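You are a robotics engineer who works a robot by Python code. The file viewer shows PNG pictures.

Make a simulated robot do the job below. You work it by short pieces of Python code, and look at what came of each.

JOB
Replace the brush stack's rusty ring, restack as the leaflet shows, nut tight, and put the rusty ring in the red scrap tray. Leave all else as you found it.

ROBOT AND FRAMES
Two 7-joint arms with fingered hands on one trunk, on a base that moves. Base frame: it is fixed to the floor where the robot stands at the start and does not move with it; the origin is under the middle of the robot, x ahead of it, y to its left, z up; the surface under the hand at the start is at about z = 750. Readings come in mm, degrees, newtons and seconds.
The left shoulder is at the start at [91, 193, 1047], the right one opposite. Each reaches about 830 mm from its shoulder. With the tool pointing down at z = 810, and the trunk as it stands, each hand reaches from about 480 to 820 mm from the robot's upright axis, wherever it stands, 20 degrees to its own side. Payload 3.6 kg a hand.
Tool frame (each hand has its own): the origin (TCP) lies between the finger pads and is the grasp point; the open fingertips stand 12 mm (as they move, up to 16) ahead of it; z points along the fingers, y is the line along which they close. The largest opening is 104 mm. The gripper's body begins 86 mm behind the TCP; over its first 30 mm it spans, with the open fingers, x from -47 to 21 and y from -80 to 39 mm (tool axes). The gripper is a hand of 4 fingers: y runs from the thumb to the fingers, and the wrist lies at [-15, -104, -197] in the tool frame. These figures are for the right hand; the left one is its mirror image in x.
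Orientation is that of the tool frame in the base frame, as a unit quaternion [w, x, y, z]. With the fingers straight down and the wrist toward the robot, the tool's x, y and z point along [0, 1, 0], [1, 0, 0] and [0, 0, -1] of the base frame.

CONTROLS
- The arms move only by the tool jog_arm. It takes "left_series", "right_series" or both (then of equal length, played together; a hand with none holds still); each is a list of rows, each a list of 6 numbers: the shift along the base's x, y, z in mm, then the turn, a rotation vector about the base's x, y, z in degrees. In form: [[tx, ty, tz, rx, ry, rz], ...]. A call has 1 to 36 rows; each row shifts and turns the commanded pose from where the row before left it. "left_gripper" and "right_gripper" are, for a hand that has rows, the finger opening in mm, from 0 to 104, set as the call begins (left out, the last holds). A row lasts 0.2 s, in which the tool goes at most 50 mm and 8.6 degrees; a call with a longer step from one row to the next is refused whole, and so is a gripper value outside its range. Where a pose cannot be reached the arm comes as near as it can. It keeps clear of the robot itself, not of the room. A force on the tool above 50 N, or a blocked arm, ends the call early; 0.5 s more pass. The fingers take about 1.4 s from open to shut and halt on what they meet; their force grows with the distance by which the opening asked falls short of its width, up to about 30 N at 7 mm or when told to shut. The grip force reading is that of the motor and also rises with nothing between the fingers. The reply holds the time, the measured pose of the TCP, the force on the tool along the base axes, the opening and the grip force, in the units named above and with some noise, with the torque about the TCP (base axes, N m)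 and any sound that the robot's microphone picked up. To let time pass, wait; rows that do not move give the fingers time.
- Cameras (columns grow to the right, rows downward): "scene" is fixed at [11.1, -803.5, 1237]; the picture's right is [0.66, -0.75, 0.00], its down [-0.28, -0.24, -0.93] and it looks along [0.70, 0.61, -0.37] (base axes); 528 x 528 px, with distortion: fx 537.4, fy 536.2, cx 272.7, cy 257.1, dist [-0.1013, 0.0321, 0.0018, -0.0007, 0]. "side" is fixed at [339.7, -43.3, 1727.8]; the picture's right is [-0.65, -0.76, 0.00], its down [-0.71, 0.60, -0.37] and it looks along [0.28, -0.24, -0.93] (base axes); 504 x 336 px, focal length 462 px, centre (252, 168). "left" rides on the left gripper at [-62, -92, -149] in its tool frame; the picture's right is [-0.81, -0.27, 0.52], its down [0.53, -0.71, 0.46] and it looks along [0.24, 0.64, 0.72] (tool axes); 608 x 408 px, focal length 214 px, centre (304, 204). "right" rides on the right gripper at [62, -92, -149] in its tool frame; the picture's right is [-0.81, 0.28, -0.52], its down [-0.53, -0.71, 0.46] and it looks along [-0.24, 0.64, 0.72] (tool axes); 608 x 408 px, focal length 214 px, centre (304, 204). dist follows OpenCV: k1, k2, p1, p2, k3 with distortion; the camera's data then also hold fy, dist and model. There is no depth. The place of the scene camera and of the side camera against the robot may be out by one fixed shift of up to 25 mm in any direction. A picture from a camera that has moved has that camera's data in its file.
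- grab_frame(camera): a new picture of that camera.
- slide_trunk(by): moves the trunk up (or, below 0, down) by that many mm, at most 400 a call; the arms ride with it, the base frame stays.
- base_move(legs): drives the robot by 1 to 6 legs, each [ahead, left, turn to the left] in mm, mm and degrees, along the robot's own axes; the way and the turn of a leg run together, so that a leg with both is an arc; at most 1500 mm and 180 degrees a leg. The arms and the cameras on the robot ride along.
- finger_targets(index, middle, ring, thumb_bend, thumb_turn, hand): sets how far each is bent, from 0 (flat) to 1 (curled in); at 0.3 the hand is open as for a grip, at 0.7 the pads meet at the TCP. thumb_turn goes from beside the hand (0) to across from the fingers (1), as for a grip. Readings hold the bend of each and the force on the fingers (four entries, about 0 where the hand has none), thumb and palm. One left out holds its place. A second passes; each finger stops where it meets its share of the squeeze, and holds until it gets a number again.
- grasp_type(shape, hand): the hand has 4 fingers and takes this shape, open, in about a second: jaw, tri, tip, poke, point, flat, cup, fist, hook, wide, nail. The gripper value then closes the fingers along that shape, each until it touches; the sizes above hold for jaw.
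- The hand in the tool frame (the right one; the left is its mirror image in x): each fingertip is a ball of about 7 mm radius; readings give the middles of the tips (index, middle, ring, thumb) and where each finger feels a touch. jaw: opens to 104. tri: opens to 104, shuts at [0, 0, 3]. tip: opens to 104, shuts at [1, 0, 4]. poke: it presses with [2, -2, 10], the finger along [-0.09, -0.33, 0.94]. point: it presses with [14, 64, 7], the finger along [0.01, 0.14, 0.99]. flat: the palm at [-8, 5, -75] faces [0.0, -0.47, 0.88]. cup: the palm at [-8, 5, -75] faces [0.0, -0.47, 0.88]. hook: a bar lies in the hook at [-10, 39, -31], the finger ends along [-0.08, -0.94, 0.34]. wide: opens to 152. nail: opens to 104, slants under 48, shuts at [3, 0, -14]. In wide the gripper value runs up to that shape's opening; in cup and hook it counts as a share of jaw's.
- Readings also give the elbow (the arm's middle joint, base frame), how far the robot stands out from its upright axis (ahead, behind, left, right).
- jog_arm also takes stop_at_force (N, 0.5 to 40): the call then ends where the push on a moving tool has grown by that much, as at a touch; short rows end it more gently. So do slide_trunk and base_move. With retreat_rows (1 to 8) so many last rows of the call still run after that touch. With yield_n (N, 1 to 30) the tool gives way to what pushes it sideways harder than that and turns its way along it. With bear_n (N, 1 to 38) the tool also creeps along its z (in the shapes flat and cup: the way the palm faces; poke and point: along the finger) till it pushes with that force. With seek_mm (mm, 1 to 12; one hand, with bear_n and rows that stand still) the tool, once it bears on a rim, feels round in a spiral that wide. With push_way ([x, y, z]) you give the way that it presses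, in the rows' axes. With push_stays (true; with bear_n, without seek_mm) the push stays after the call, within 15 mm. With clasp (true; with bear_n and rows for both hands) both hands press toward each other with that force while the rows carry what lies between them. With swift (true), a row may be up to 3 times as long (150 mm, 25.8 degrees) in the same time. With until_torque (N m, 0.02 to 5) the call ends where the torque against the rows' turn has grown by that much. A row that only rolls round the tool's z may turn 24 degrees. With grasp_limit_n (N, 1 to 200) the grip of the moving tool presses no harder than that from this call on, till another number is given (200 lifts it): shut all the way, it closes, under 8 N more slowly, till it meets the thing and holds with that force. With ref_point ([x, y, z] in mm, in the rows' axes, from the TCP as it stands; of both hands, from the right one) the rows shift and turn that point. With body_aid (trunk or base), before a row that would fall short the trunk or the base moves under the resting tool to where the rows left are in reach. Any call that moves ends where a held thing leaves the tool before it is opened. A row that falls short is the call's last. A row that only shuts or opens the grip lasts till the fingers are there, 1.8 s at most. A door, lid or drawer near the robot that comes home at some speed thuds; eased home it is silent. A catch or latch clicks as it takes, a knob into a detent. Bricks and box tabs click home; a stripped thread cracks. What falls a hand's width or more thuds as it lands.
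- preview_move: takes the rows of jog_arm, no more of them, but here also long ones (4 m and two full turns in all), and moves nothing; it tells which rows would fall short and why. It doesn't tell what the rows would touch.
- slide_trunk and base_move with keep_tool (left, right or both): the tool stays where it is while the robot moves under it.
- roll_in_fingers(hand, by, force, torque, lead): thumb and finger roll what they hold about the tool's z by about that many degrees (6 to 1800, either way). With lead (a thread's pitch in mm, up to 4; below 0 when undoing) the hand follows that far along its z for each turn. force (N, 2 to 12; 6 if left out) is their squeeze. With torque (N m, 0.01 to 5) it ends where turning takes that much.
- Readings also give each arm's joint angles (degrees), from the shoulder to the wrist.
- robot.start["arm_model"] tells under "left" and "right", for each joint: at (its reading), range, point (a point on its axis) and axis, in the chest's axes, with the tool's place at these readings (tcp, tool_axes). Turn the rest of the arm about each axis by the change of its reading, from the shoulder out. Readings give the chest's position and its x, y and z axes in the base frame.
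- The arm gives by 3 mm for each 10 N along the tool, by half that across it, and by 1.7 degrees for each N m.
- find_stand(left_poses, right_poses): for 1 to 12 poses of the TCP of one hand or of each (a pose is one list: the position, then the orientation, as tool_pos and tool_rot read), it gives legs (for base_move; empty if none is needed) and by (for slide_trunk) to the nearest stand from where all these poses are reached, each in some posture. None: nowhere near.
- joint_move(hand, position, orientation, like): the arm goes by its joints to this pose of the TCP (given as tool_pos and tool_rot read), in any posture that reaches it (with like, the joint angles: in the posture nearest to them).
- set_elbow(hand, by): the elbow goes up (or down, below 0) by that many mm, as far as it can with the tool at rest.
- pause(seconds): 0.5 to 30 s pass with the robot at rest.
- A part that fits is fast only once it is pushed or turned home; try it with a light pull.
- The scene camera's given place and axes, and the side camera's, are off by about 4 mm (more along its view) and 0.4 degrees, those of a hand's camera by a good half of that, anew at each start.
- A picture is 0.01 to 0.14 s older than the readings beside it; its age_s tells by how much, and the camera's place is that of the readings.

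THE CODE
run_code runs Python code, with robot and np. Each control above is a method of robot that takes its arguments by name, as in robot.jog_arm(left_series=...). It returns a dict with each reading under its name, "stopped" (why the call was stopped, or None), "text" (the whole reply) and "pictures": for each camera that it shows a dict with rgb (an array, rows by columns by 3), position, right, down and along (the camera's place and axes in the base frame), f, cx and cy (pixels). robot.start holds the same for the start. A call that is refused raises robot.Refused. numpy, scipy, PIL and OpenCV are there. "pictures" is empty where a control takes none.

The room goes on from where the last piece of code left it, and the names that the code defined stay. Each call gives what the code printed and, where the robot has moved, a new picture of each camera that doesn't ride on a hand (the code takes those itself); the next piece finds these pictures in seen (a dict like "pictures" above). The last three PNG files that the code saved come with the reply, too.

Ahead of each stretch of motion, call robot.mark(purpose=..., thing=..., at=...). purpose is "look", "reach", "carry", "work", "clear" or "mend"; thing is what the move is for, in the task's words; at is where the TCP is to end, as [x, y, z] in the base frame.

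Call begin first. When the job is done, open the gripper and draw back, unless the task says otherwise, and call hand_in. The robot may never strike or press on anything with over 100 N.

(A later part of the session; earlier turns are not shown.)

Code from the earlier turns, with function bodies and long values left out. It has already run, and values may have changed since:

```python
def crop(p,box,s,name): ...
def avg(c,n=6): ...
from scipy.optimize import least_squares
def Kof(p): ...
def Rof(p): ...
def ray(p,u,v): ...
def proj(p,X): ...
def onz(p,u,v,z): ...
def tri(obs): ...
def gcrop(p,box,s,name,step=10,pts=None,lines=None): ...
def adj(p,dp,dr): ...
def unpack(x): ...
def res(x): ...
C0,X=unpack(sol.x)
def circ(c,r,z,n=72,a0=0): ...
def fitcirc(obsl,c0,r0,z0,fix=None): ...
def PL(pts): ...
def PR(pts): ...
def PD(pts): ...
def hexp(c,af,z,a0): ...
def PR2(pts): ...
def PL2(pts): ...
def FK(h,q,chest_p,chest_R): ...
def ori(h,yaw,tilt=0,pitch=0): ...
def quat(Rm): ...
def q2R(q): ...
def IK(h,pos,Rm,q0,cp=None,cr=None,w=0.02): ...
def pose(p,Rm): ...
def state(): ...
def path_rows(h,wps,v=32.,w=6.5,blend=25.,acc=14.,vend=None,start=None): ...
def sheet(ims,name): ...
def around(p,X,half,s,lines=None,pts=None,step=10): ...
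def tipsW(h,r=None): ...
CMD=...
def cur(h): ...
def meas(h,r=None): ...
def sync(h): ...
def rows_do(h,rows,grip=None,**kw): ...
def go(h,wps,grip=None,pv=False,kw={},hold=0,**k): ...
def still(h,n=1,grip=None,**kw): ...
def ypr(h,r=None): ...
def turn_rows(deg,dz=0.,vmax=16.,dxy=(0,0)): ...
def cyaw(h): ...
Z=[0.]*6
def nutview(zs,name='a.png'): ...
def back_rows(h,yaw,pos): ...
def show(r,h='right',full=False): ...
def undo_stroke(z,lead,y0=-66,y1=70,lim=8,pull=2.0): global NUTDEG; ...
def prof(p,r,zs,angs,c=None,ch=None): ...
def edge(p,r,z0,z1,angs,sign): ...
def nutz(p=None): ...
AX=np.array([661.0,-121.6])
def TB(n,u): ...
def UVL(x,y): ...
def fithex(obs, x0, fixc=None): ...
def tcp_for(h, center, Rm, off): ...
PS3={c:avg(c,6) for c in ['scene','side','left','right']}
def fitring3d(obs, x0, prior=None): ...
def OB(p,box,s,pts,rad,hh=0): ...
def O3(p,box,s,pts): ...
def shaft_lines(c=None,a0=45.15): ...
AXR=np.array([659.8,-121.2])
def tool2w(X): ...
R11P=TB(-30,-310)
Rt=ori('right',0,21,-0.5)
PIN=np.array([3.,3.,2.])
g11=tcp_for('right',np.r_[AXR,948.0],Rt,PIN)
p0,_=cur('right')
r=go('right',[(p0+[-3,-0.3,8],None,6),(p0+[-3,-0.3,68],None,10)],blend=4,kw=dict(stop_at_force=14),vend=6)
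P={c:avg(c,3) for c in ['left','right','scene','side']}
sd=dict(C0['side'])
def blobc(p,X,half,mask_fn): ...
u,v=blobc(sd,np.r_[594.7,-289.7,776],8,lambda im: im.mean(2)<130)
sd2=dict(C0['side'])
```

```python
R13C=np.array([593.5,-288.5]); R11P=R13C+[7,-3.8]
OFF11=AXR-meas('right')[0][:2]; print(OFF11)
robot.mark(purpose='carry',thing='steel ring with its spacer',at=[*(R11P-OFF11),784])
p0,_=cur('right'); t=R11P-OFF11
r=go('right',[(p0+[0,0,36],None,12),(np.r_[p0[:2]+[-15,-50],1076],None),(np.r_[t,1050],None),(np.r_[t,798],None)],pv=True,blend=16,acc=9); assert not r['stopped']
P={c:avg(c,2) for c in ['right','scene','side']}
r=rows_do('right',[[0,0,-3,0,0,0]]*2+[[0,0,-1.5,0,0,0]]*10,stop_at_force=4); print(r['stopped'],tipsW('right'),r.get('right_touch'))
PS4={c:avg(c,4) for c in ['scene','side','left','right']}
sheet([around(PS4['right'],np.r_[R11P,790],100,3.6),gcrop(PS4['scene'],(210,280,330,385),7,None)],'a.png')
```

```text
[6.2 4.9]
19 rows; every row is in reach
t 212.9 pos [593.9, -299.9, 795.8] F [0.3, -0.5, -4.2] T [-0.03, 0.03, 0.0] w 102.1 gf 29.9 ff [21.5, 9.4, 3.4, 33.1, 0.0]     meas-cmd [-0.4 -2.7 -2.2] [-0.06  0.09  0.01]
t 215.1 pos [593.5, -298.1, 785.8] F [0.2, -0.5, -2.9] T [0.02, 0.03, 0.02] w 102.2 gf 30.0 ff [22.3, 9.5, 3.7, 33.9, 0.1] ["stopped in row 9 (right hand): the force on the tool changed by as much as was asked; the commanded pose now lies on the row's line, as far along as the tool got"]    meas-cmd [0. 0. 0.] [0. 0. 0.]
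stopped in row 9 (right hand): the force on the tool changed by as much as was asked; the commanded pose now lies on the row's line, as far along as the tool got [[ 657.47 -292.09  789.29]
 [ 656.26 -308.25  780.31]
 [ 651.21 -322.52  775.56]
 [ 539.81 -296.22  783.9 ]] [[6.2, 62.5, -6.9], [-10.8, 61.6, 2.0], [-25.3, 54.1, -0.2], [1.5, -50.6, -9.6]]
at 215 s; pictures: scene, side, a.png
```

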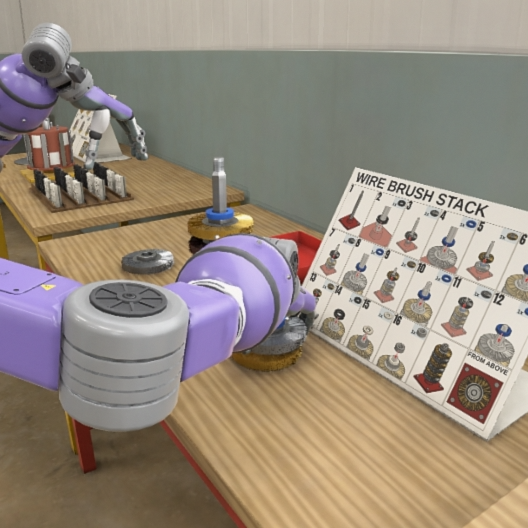

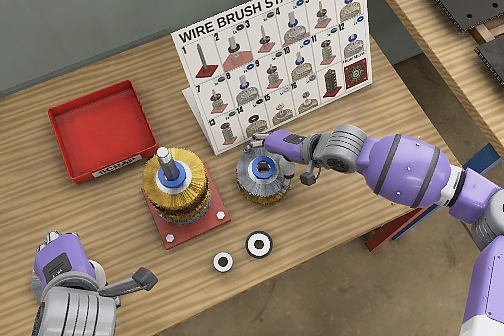

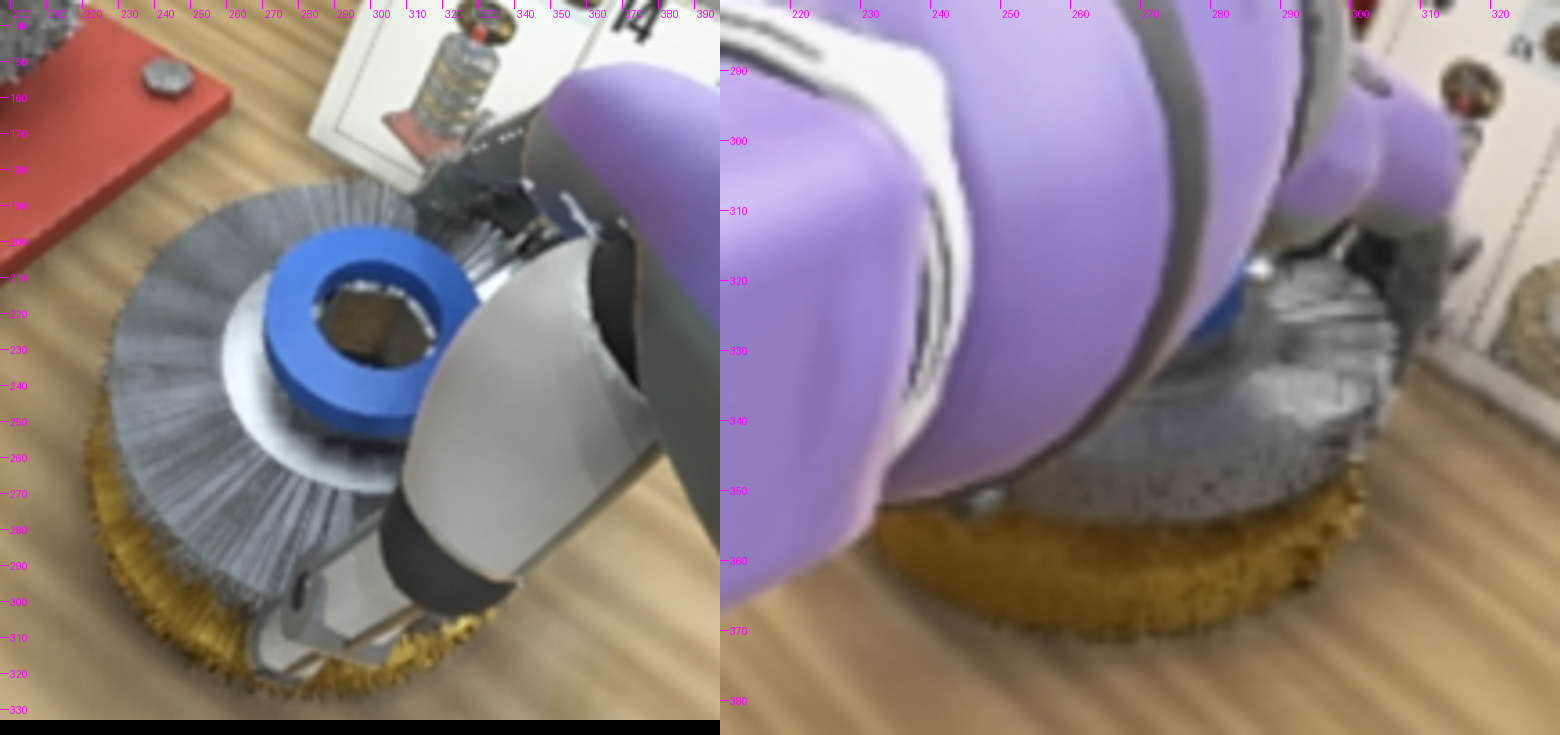

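```python
R11REL=(cur('right'),meas('right'))
Rt=ori('right',0,23,-0.5); PIN=np.array([3.5,4.,2.])
g9=tcp_for('right',np.r_[AXR,912.0],Rt,PIN); print(g9)
robot.mark(purpose='reach',thing='second brass ring with its spacer',at=g9.tolist())
p0,_=cur('right')
rows=[[0,0,-1.5,0,0,0],Z,Z]+path_rows('right',[(p0+[0,0,50],None,16),(np.r_[p0[:2]+[10,20],1030],Rt),(np.r_[g9[:2]+[-15,-60],1072],None),(np.r_[g9[:2],1068],None),(np.r_[g9[:2],965],None,20)],start=(p0+[0,0,-1.5],CMD['right'][1]),blend=20)
r=rows_do('right',rows,grip=137); assert not r['stopped']
P={c:avg(c,3) for c in ['left','right','scene','side']}
sheet([around(P['right'],np.r_[AX,965],100,3.6,shaft_lines(AXR)+[circ(AXR,57.5,924.5)],tipsW('right')),gcrop(P['side'],(120,110,320,270),4.5,None)],'a.png')
```

```text
[ 655.8  -125.2   912.44]
t 220.3 pos [655.8, -122.9, 965.3] F [0.2, 0.5, -0.3] T [-0.01, 0.01, 0.02] w 138.1 gf 0.0 ff [0.0, 0.1, 0.1, 0.1, 0.0]     meas-cmd [0.  2.3 0.3] [ 0.08 -0.21 -0.14]
at 220 s; pictures: scene, side, a.png
```

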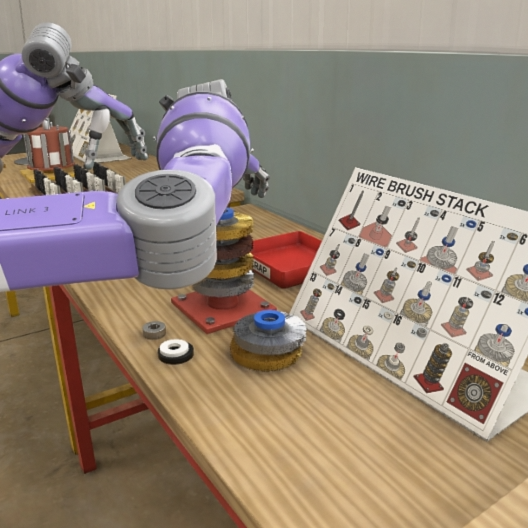

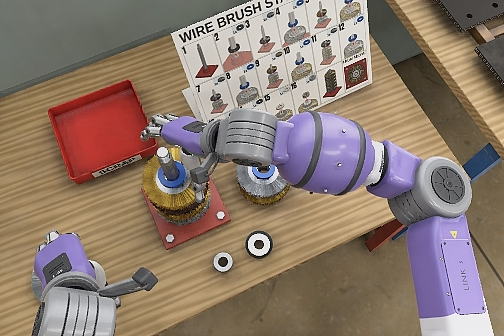

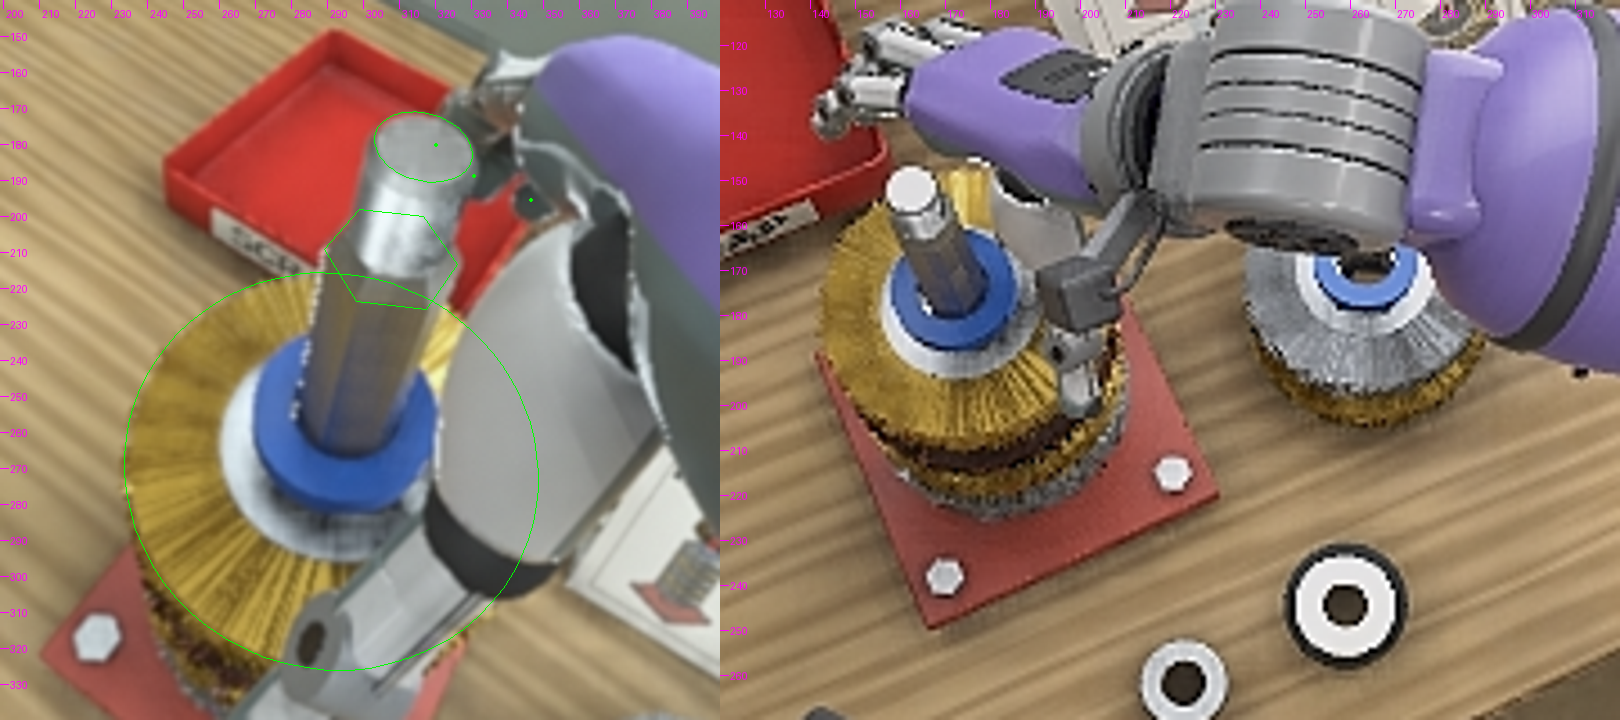

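```python
r=go('right',[(g9+[0,-1.8,-0.3],None,10)],hold=1,kw=dict(stop_at_force=6)); assert not r['stopped']
print(tipsW('right'))
r=still('right',3,grip=0,grasp_limit_n=200); print(r['right_fingertips'],r.get('right_touch')); print(tipsW('right'))
G9=(cur('right'),meas('right'),r['right_fingertips'])
assert r['right_gripper_force']>22
robot.mark(purpose='carry',thing='second brass ring with its spacer',at=[*(R11P-OFF11),820])
F=np.array(r['right_force'][:2]); dxy=np.clip(0.45*F,-3,3)*(np.abs(F)>1.2); print(dxy)
p0,_=cur('right')
r=go('right',[(p0+[*dxy,10],None,4),(p0+[*dxy,122],None,10)],blend=4,kw=dict(stop_at_force=20),vend=6); 
print(r['right_fingertips'],r.get('right_touch'))
P={c:avg(c,3) for c in ['left','right','scene','side']}
sheet([around(P['right'],np.r_[AX,1035],100,3.6,None,tipsW('right')),around(P['left'],np.r_[AX,1000],100,3.6,None,tipsW('right'))],'a.png')
sheet([gcrop(P['scene'],(170,100,290,260),5,None),gcrop(P['side'],(120,110,320,270),4.5,None)],'b.png')
```

```text
t 222.8 pos [656.6, -127.3, 912.5] F [-0.1, -0.1, -0.7] T [0.02, 0.02, 0.03] w 138.1 gf 0.1 ff [0.0, 0.0, 0.0, 0.0, 0.0]     meas-cmd [ 0.8  -0.3   0.36] [ 0.1  -0.07 -0.03]
[[ 731.7  -125.45  923.08]
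 [ 733.28 -139.19  914.52]
 [ 732.78 -157.44  912.71]
 [ 581.22 -129.6   919.55]]
t 225.1 pos [654.3, -127.1, 912.2] F [-3.5, -1.4, 0.7] T [0.01, 0.07, 0.01] w 114.8 gf 29.9 ff [20.9, 10.6, 0.0, 35.6, 0.1]     meas-cmd [-1.5  -0.1   0.06] [ 0.1  -0.07 -0.03]
[[7.4, 66.5, -1.6], [-11.7, 65.0, 1.2], [-27.6, 58.7, 0.1], [-0.3, -56.2, 0.9]] [[7.3, 62.4, -11.6], [-10.3, 61.2, 1.2], None, [0.8, -51.9, -11.9]]
[[ 720.76 -120.96  917.24]
 [ 719.35 -137.43  907.16]
 [ 713.09 -152.48  901.87]
 [ 598.11 -126.99  910.69]]
[-1.57 -0.63]
t 230.6 pos [652.9, -128.3, 1032.9] F [0.0, -0.5, -4.4] T [0.0, 0.02, -0.02] w 101.6 gf 29.9 ff [22.2, 12.1, 0.0, 35.2, 0.0]     meas-cmd [-1.32 -0.67 -1.24] [-0.08 -0.06 -0.11]
[[6.0, 67.6, -2.2], [-11.3, 64.6, 1.2], [-28.6, 60.3, -1.3], [-0.3, -56.2, 0.9]] [[5.4, 62.3, -9.2], [-9.8, 60.7, 2.3], None, [0.2, -52.1, -12.6]]
at 231 s; pictures: scene, side, a.png, b.png
```

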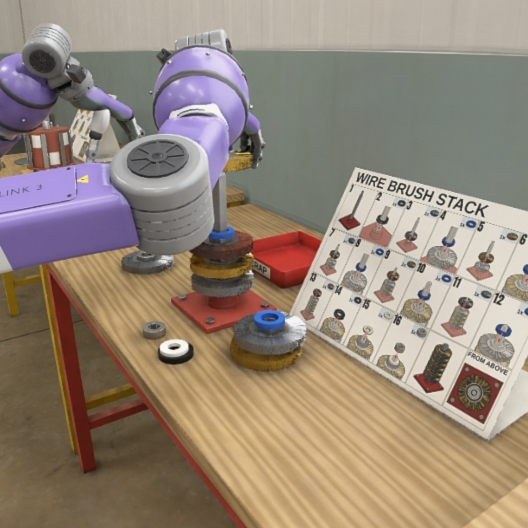

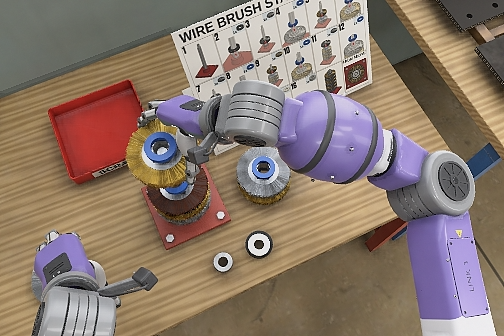

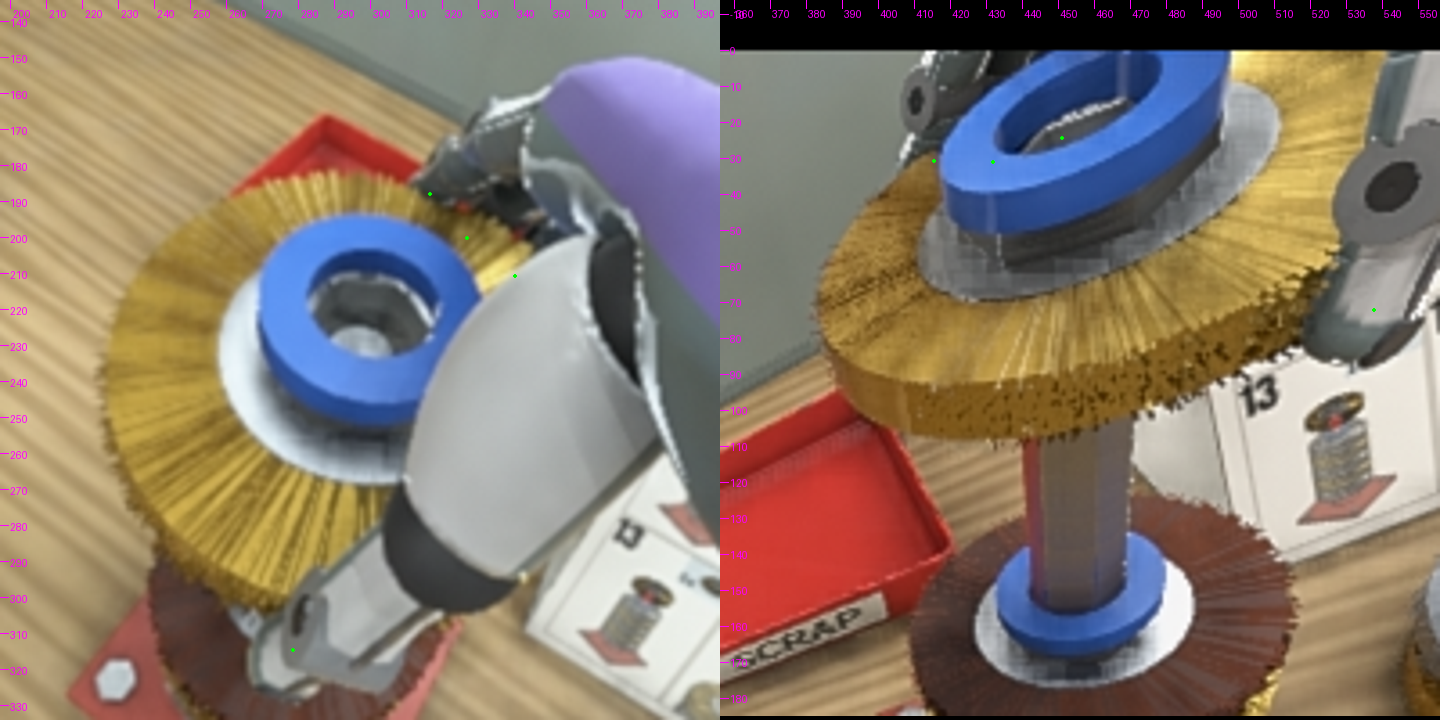

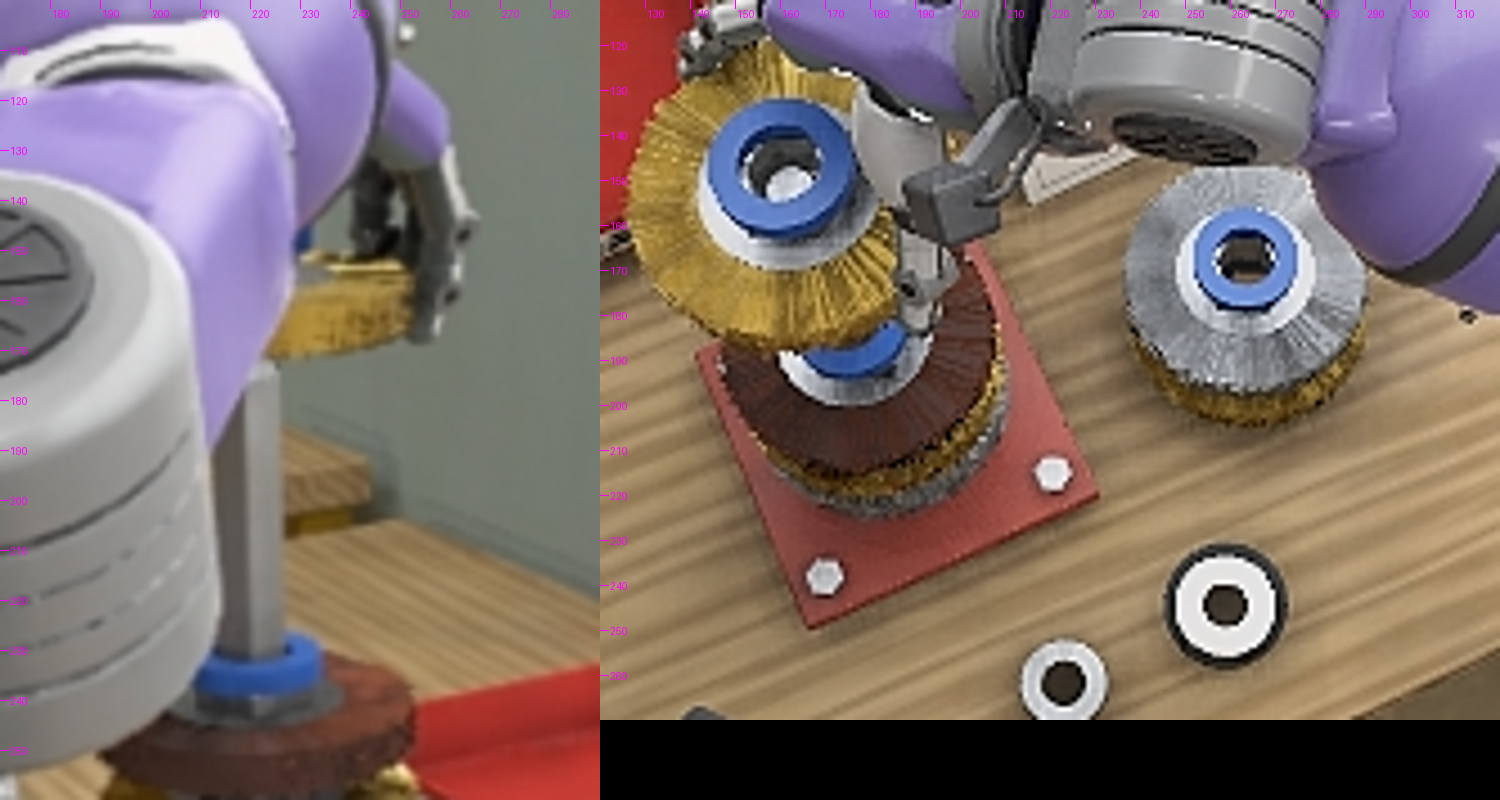

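```python
def bluec(p,X,half=22):
    u,v=proj(p,X)[0]; u0,v0=int(u-half),int(v-half); im=p['rgb'][v0:v0+2*half,u0:u0+2*half].astype(float)
    m=(im[...,2]-im[...,0]>50)&(im[...,2]>150); 
    from scipy.ndimage import binary_fill_holes
    m=binary_fill_holes(m); ys,xs=np.nonzero(m); return u0+xs.mean()+.5,v0+ys.mean()+.5,m.sum()
sd=dict(C0['side']); sd['rgb']=P['side']['rgb']
u,v,n=bluec(sd,np.r_[R11P,812]); c=onz(sd,u,v,812); print(u,v,n,c)
SDOFF=np.array([-2.3,0.6]); R11C=c[:2]+SDOFF
OFF9=AXR-meas('right')[0][:2]; R9P=R11C+[-2,1]; t=R9P-OFF9; print(OFF9,t)
p0,_=cur('right')
r=go('right',[(p0+[0,0,36],None,12),(np.r_[p0[:2]+[-15,-50],1076],None),(np.r_[t+[0.5,1.5],1050],None),(np.r_[t+[0.5,1.5],831],None)],pv=True,blend=16,acc=9); assert not r['stopped']
r=rows_do('right',[[0,0,-3,0,0,0]]*2+[[0,0,-1.5,0,0,0]]*10,stop_at_force=4); print(r['stopped'],tipsW('right'),r.get('right_touch'))
PS5={c:avg(c,4) for c in ['scene','side','left','right']}
sheet([around(PS5['right'],np.r_[R11P,820],100,3.6),gcrop(PS5['side'],(120,110,320,270),4.5,None)],'a.png')
```

```text
263.60539215686276 167.0563725490196 408 [ 602.26 -292.24  812.  ]
[6.9 7.1] [ 591.06 -297.74]
18 rows; every row is in reach
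t 234.8 pos [591.5, -296.8, 830.3] F [0.2, -0.3, -2.7] T [-0.02, 0.03, -0.01] w 101.6 gf 29.9 ff [23.5, 12.8, 0.0, 36.1, 0.0]     meas-cmd [-0.06 -0.56 -0.7 ] [-0.08 -0.21 -0.15]
t 237.2 pos [591.5, -296.3, 817.3] F [-0.3, 0.1, -1.7] T [-0.05, -0.06, 0.01] w 101.1 gf 30.3 ff [24.1, 12.9, 0.0, 36.6, 0.0] ["stopped in row 10 (right hand): the force on the tool changed by as much as was asked; the commanded pose now lies on the row's line, as far along as the tool got"]    meas-cmd [0. 0. 0.] [0. 0. 0.]
stopped in row 10 (right hand): the force on the tool changed by as much as was asked; the commanded pose now lies on the row's line, as far along as the tool got [[ 659.03 -291.85  822.78]
 [ 655.67 -305.18  811.89]
 [ 651.87 -323.36  808.4 ]
 [ 533.13 -295.23  815.29]] [[6.6, 61.6, -9.1], [-8.6, 61.5, 2.4], None, [0.0, -51.9, -11.8]]
at 237 s; pictures: scene, side, a.png
```

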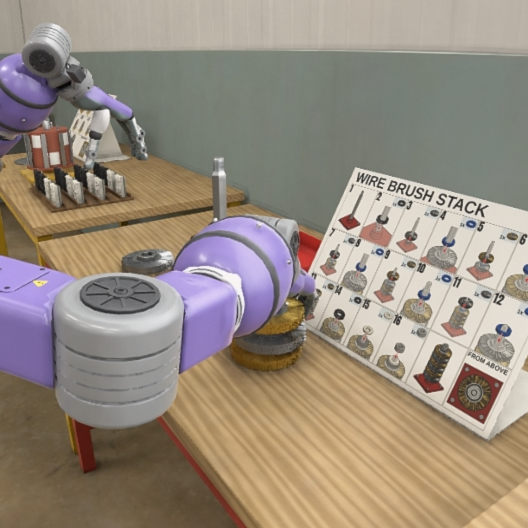

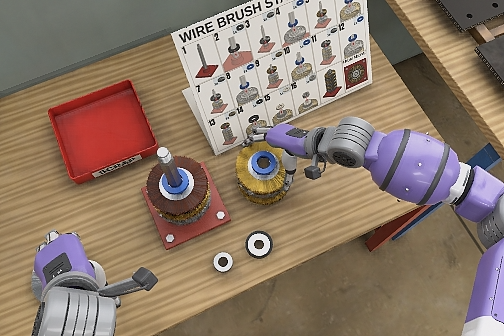

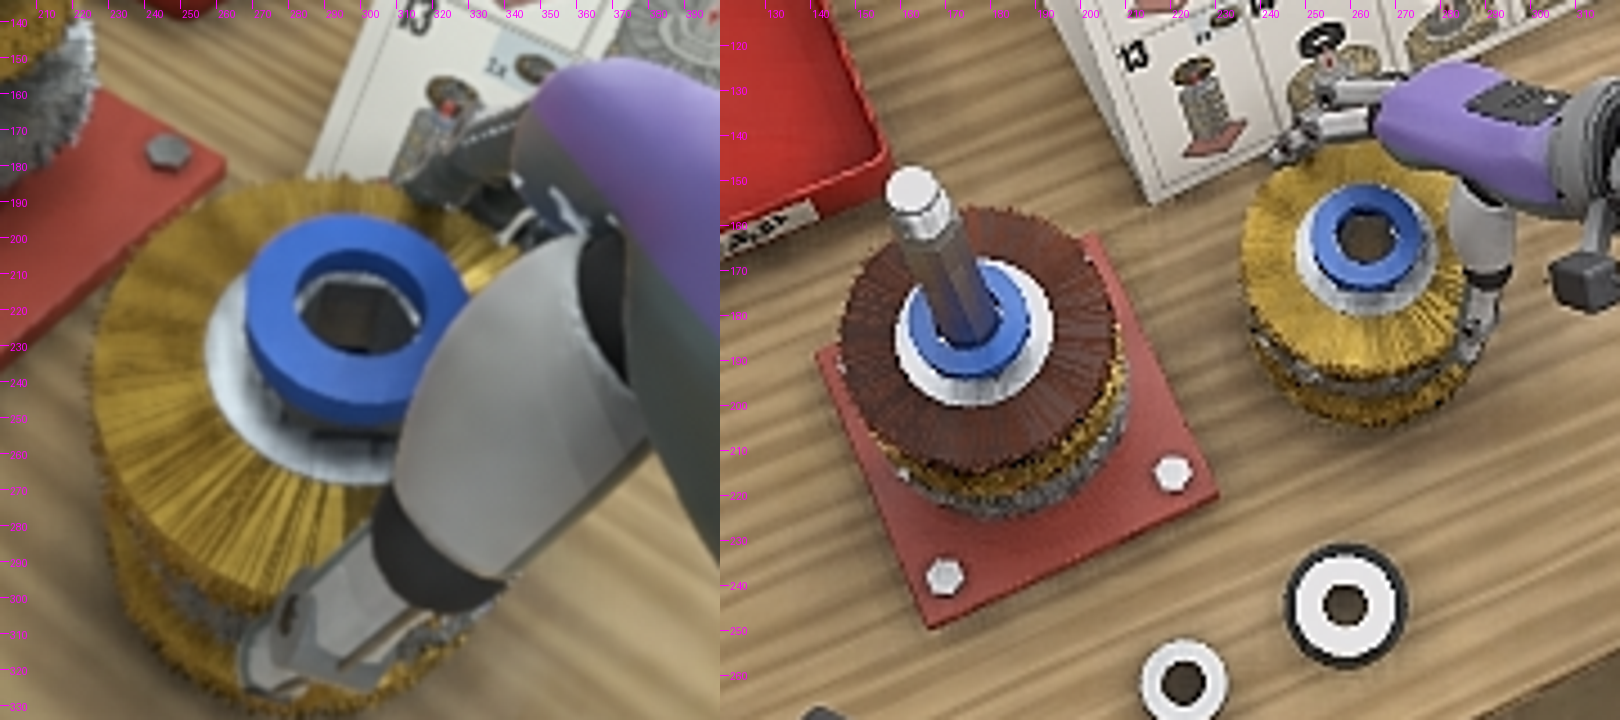

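```python
R9REL=(cur('right'),meas('right'))
AXL=np.array([661.6,-121.0])
RtL=ori('left',10,23,-0.5); PINL=np.array([-3.5,4.,2.])
gr=tcp_for('left',np.r_[AXL,876.0],RtL,PINL); print(gr)
robot.mark(purpose='reach',thing='rusty ring with its spacer',at=gr.tolist())
wps=[(np.r_[610,0,1066],ori('left',5,12)),(np.r_[gr[:2]+[-10,40],1070],RtL),(np.r_[gr[:2],1066],None),(np.r_[gr[:2],975],None,20)]
print(robot.preview_move(left_series=path_rows('left',wps+[(gr,None)],blend=18))['text'])
r=robot.grasp_type(shape='wide',hand='left'); show(r,'left')
r=go('left',wps,grip=137,blend=18); assert not r['stopped']
print(r['left_fingertips'],r['left_joint angles'],'right',r['right_tool_pos'],r['right_force'])
P={c:avg(c,3) for c in ['left','right','scene','side']}
sheet([around(P['left'],np.r_[AX,965],100,3.6,shaft_lines(AXL)+[circ(AXL,57.5,888.5),circ(AXL,25,908)],tipsW('left')),gcrop(P['side'],(80,110,320,290),4,None)],'a.png')
```

```text
[ 656.96 -117.75  876.44]
every row is in reach
left fingertips at the last pose, as now bent (base frame): [[715.0, -114.0, 877.0], [713.0, -99.0, 869.0], [711.0, -82.0, 866.0], [599.0, -129.0, 875.0]]
t 238.2 pos [576.8, 70.3, 1024.6] F [0.6, 0.1, 0.1] T [-0.01, -0.02, 0.01] w 149.4 gf 0.0 ff [0.0, 0.0, 0.0, 0.0, 0.0]  t 241.2 pos [656.6, -118.3, 975.0] F [0.7, 0.6, 0.7] T [0.03, 0.03, 0.0] w 136.4 gf 0.0 ff [0.0, 0.0, 0.0, 0.0, 0.0]     meas-cmd [-0.36 -0.55  0.  ] [ 0.02  0.17 -0.25]
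[[-6.5, 75.0, -7.7], [11.7, 76.0, -5.9], [27.7, 75.7, -9.1], [0.2, -75.8, -8.3]] [121.6, 3.1, -62.9, 73.1, 46.3, -83.9, 78.5] right [591.2, -296.6, 817.8] [0.9, -0.1, -2.2]
at 241 s; pictures: scene, side, a.png
```

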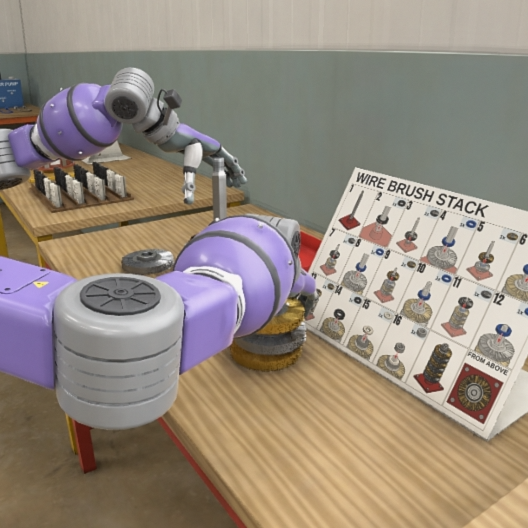

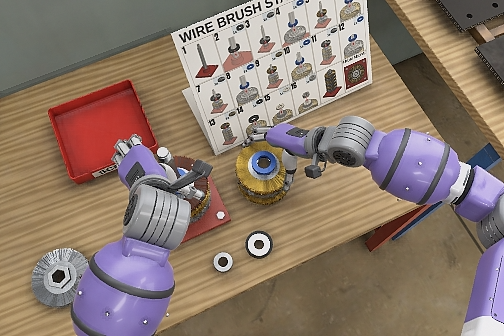

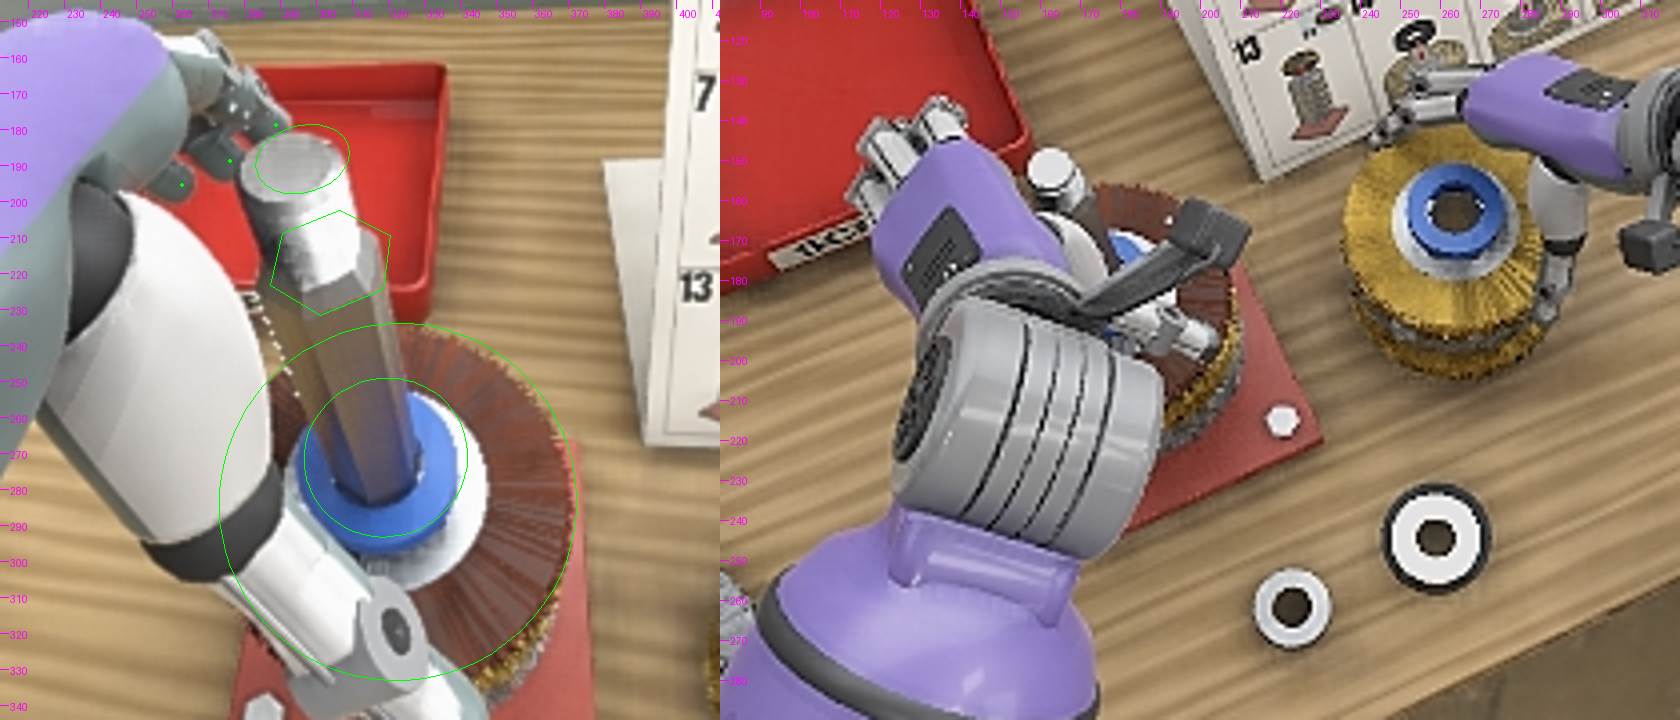

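```python
pL=P['left']
gcrop(pL,(270,170,380,340),6,'a.png')
```

```text
at 241 s; pictures: a.png
```

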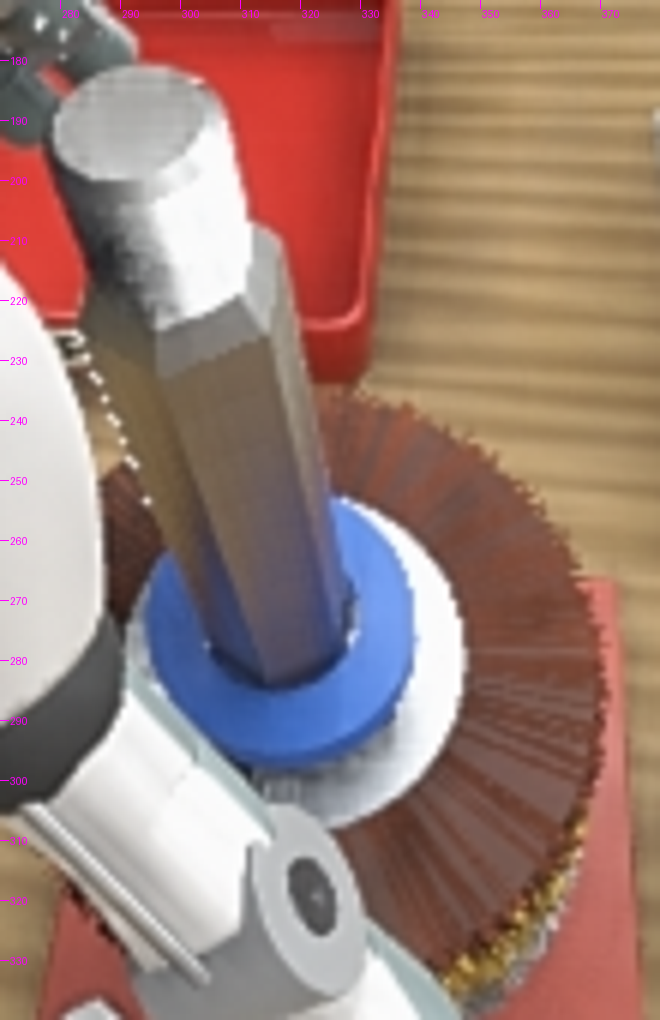

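```python
def circ_at(p,box,s,pts,z,c0,r0):
    Q=np.array([onz(p,box[0]+x/s,box[1]+y/s,z)[:2] for x,y in pts])
    s_=least_squares(lambda x: np.hypot(*(Q-x[:2]).T)-x[2],[*c0,r0]); return np.round(s_.x,1)
print('top',circ_at(pL,(270,170),6,[(54,130),(75,88),(140,65),(190,78),(203,110),(175,155),(115,181),(70,168)],1038.6,AXL,8.4))
print('disc',circ_at(pL,(270,170),6,[(350,498),(410,535),(450,595),(467,665),(450,740),(400,800),(335,828),(128,650),(140,595)],888.3,AXL,33))
print('rim',circ_at(pL,(270,170),6,[(345,390),(440,425),(520,485),(580,580),(602,680),(585,800),(530,895),(445,970),(105,485)],888.3,AXL,57))
print('cham',[np.round(onz(pL,270+x/6,170+y/6,1007.8)[:2]-AXL,1) for x,y in [(162,375),(265,332),(282,238)]])
```

```text
top [ 660.6 -117.8    8.2]
disc [ 659.8 -118.5   33.2]
rim [ 659.  -119.2   57.3]
cham [array([-13. ,   6.4]), array([-9.7, -6.4]), array([  3.8, -10.5])]
at 241 s; pictures: none, as the robot has not moved
```

```python
AXL=np.array([660.0,-118.6])
gr=tcp_for('left',np.r_[AXL,876.0],RtL,PINL); print(gr)
p0,_=cur('left')
r=go('left',[(np.r_[gr[:2]+[0.3,0.5],962],None,10),(gr+[0.3,0.5,0],None,10)],blend=5,hold=1,kw=dict(stop_at_force=6)); assert not r['stopped']
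print(tipsW('left'))
r=still('left',3,grip=0,grasp_limit_n=200); print(r['left_fingertips'],r.get('left_touch')); print(tipsW('left'))
GR=(cur('left'),meas('left'),r['left_fingertips'])
assert r['left_gripper_force']>22
RUSTP=TB(-60,150)
robot.mark(purpose='carry',thing='rusty ring with its spacer',at=[*RUSTP,768])
F=np.array(r['left_force'][:2]); dxy=np.clip(0.45*F,-3,3)*(np.abs(F)>1.2); print(dxy)
p0,_=cur('left')
r=go('left',[(p0+[*dxy,10],None,4),(p0+[*dxy,158],None,10)],blend=4,kw=dict(stop_at_force=20),vend=6); 
print(r['left_fingertips'],r.get('left_touch'),'right',r['right_tool_pos'],r['right_force'])
P={c:avg(c,3) for c in ['left','right','scene','side']}
sheet([around(P['left'],np.r_[AX,1035],100,3.6,None,tipsW('left')),gcrop(P['scene'],(160,100,290,240),5,None)],'a.png')
```

```text
[ 655.36 -115.35  876.44]
t 245.5 pos [655.5, -116.2, 876.8] F [-0.1, -0.6, -0.5] T [-0.02, 0.01, 0.02] w 136.4 gf 0.0 ff [0.0, 0.0, 0.1, 0.0, 0.0]     meas-cmd [-0.16 -1.35  0.36] [ 0.26  0.28 -0.18]
[[ 729.87 -106.41  886.76]
 [ 728.16  -90.37  878.08]
 [ 725.15  -74.65  874.86]
 [ 580.2  -125.79  884.03]]
t 248.0 pos [654.2, -115.7, 878.0] F [-4.6, 1.9, 1.2] T [-0.01, -0.06, -0.07] w 103.2 gf 29.6 ff [18.1, 11.9, 0.9, 35.5, 0.1]     meas-cmd [-1.46 -0.85  1.56] [ 0.02  0.14 -0.4 ]
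[[-7.3, 66.9, -2.7], [12.1, 63.0, 1.4], [26.3, 58.2, -0.5], [0.2, -58.1, 1.4]] [[-6.1, 61.9, -9.9], [9.3, 59.3, 1.7], [24.8, 52.8, -4.0], [-1.0, -52.1, -12.1]]
[[ 721.07 -110.14  883.77]
 [ 714.59  -94.74  872.4 ]
 [ 707.58  -81.92  868.58]
 [ 596.98 -125.74  876.26]]
[-2.07  0.85]
t 255.1 pos [654.1, -114.4, 1034.2] F [0.0, 0.3, -4.4] T [0.04, 0.02, -0.04] w 102.3 gf 30.0 ff [13.6, 14.1, 4.5, 29.5, 0.0]     meas-cmd [ 0.51 -0.4  -0.24] [ 0.09  0.25 -0.26]
[[-4.7, 63.2, 0.0], [11.2, 59.5, 4.1], [28.4, 56.5, 1.5], [0.9, -57.1, 2.6]] [[-5.6, 61.4, -4.5], [10.9, 57.5, 3.8], [27.2, 52.0, 1.7], [-0.9, -52.6, -8.1]] right [592.6, -295.2, 819.0] [0.9, -0.7, -2.8]
at 255 s; pictures: scene, side, a.png
```

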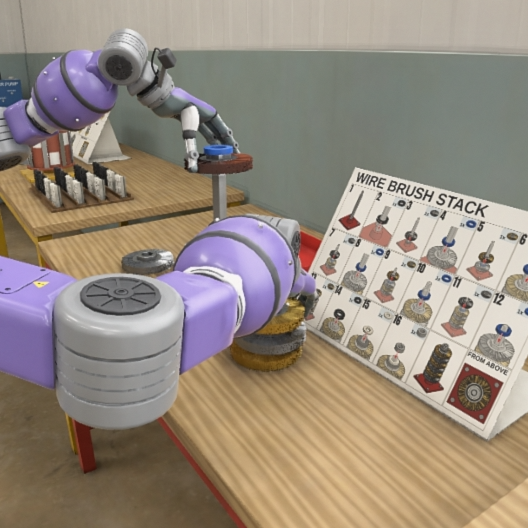

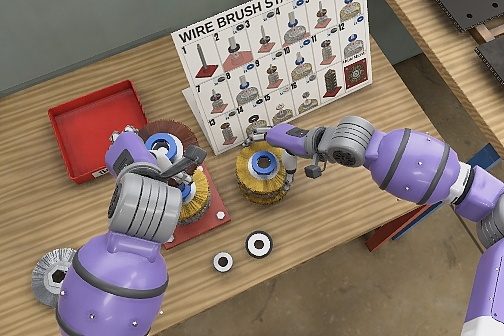

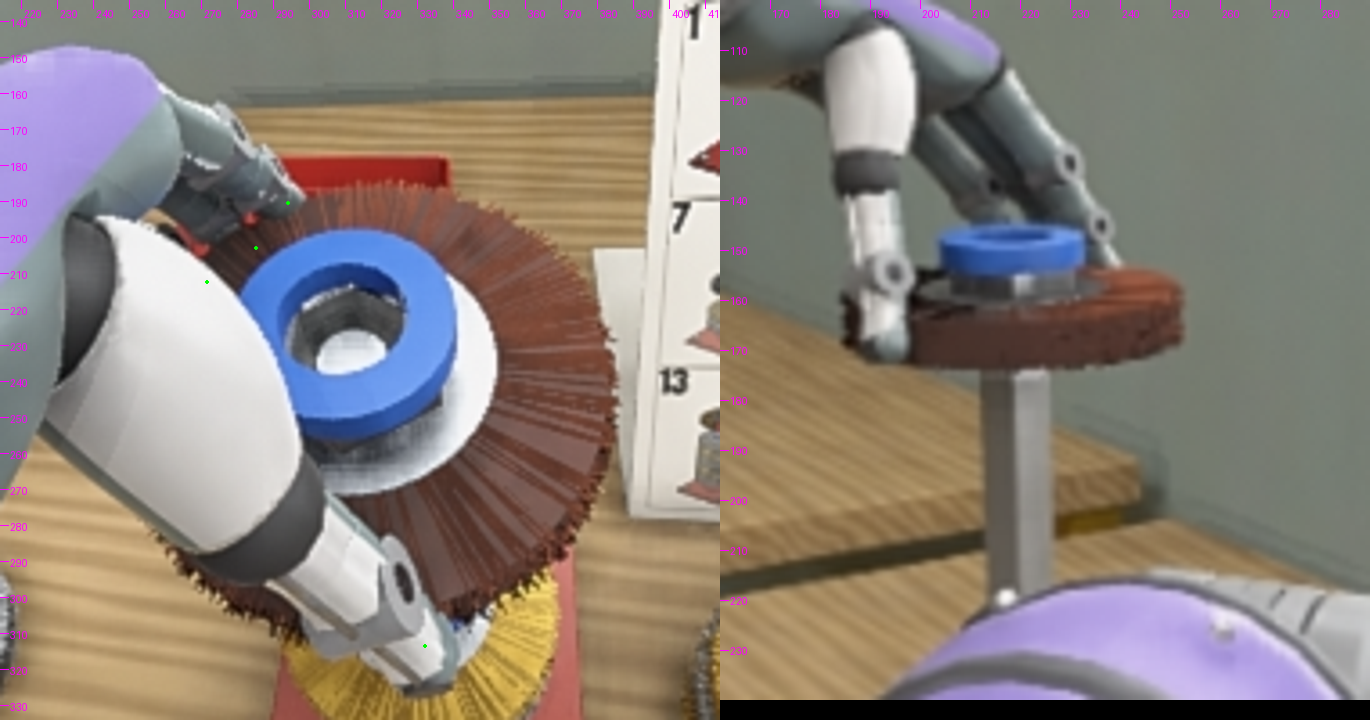

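```python
OFFR=AXL-meas('left')[0][:2]; t=RUSTP-OFFR; print(OFFR,t)
p0,_=cur('left')
r=go('left',[(p0+[0,0,38],None,12),(np.r_[p0[:2]+[-8,50],1078],None),(np.r_[t,1050],None),(np.r_[t,783],None)],pv=True,blend=16,acc=9); assert not r['stopped']
r=rows_do('left',[[0,0,-3,0,0,0]]*2+[[0,0,-1.5,0,0,0]]*10,stop_at_force=4); print(r['stopped'],tipsW('left'),r.get('left_touch'))
P={c:avg(c,3) for c in ['left','right','scene','side']}
sheet([around(P['left'],np.r_[RUSTP,775],100,3.6,None,tipsW('left')),gcrop(P['side'],(20,130,260,330),3.6,None)],'a.png')
gcrop(P['scene'],(100,140,300,330),5,'b.png')
```

```text
[ 5.9 -4.2] [635.55  42.97]
19 rows; every row is in reach
t 259.3 pos [635.3, 43.8, 782.5] F [0.0, -0.1, -3.3] T [0.0, -0.01, -0.01] w 102.6 gf 29.7 ff [12.6, 14.0, 4.6, 29.5, 0.0]     meas-cmd [-0.25  0.83 -0.5 ] [ 0.21  0.04 -0.14]
t 262.0 pos [636.3, 42.1, 769.3] F [0.3, -0.2, -3.6] T [0.07, -0.02, -0.01] w 102.6 gf 30.0 ff [12.5, 14.0, 5.6, 29.2, 0.2] ["stopped in row 11 (left hand): the force on the tool changed by as much as was asked; the commanded pose now lies on the row's line, as far along as the tool got"]    meas-cmd [0. 0. 0.] [0. 0. 0.]
stopped in row 11 (left hand): the force on the tool changed by as much as was asked; the commanded pose now lies on the row's line, as far along as the tool got [[697.6   47.9  771.95]
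 [692.14  60.48 761.56]
 [686.54  76.45 757.14]
 [580.12  32.05 765.99]] [[-5.7, 61.2, -3.3], [10.5, 58.4, 4.2], [27.4, 53.1, 3.9], [-0.4, -53.7, -7.2]]
at 262 s; pictures: scene, side, a.png, b.png
```

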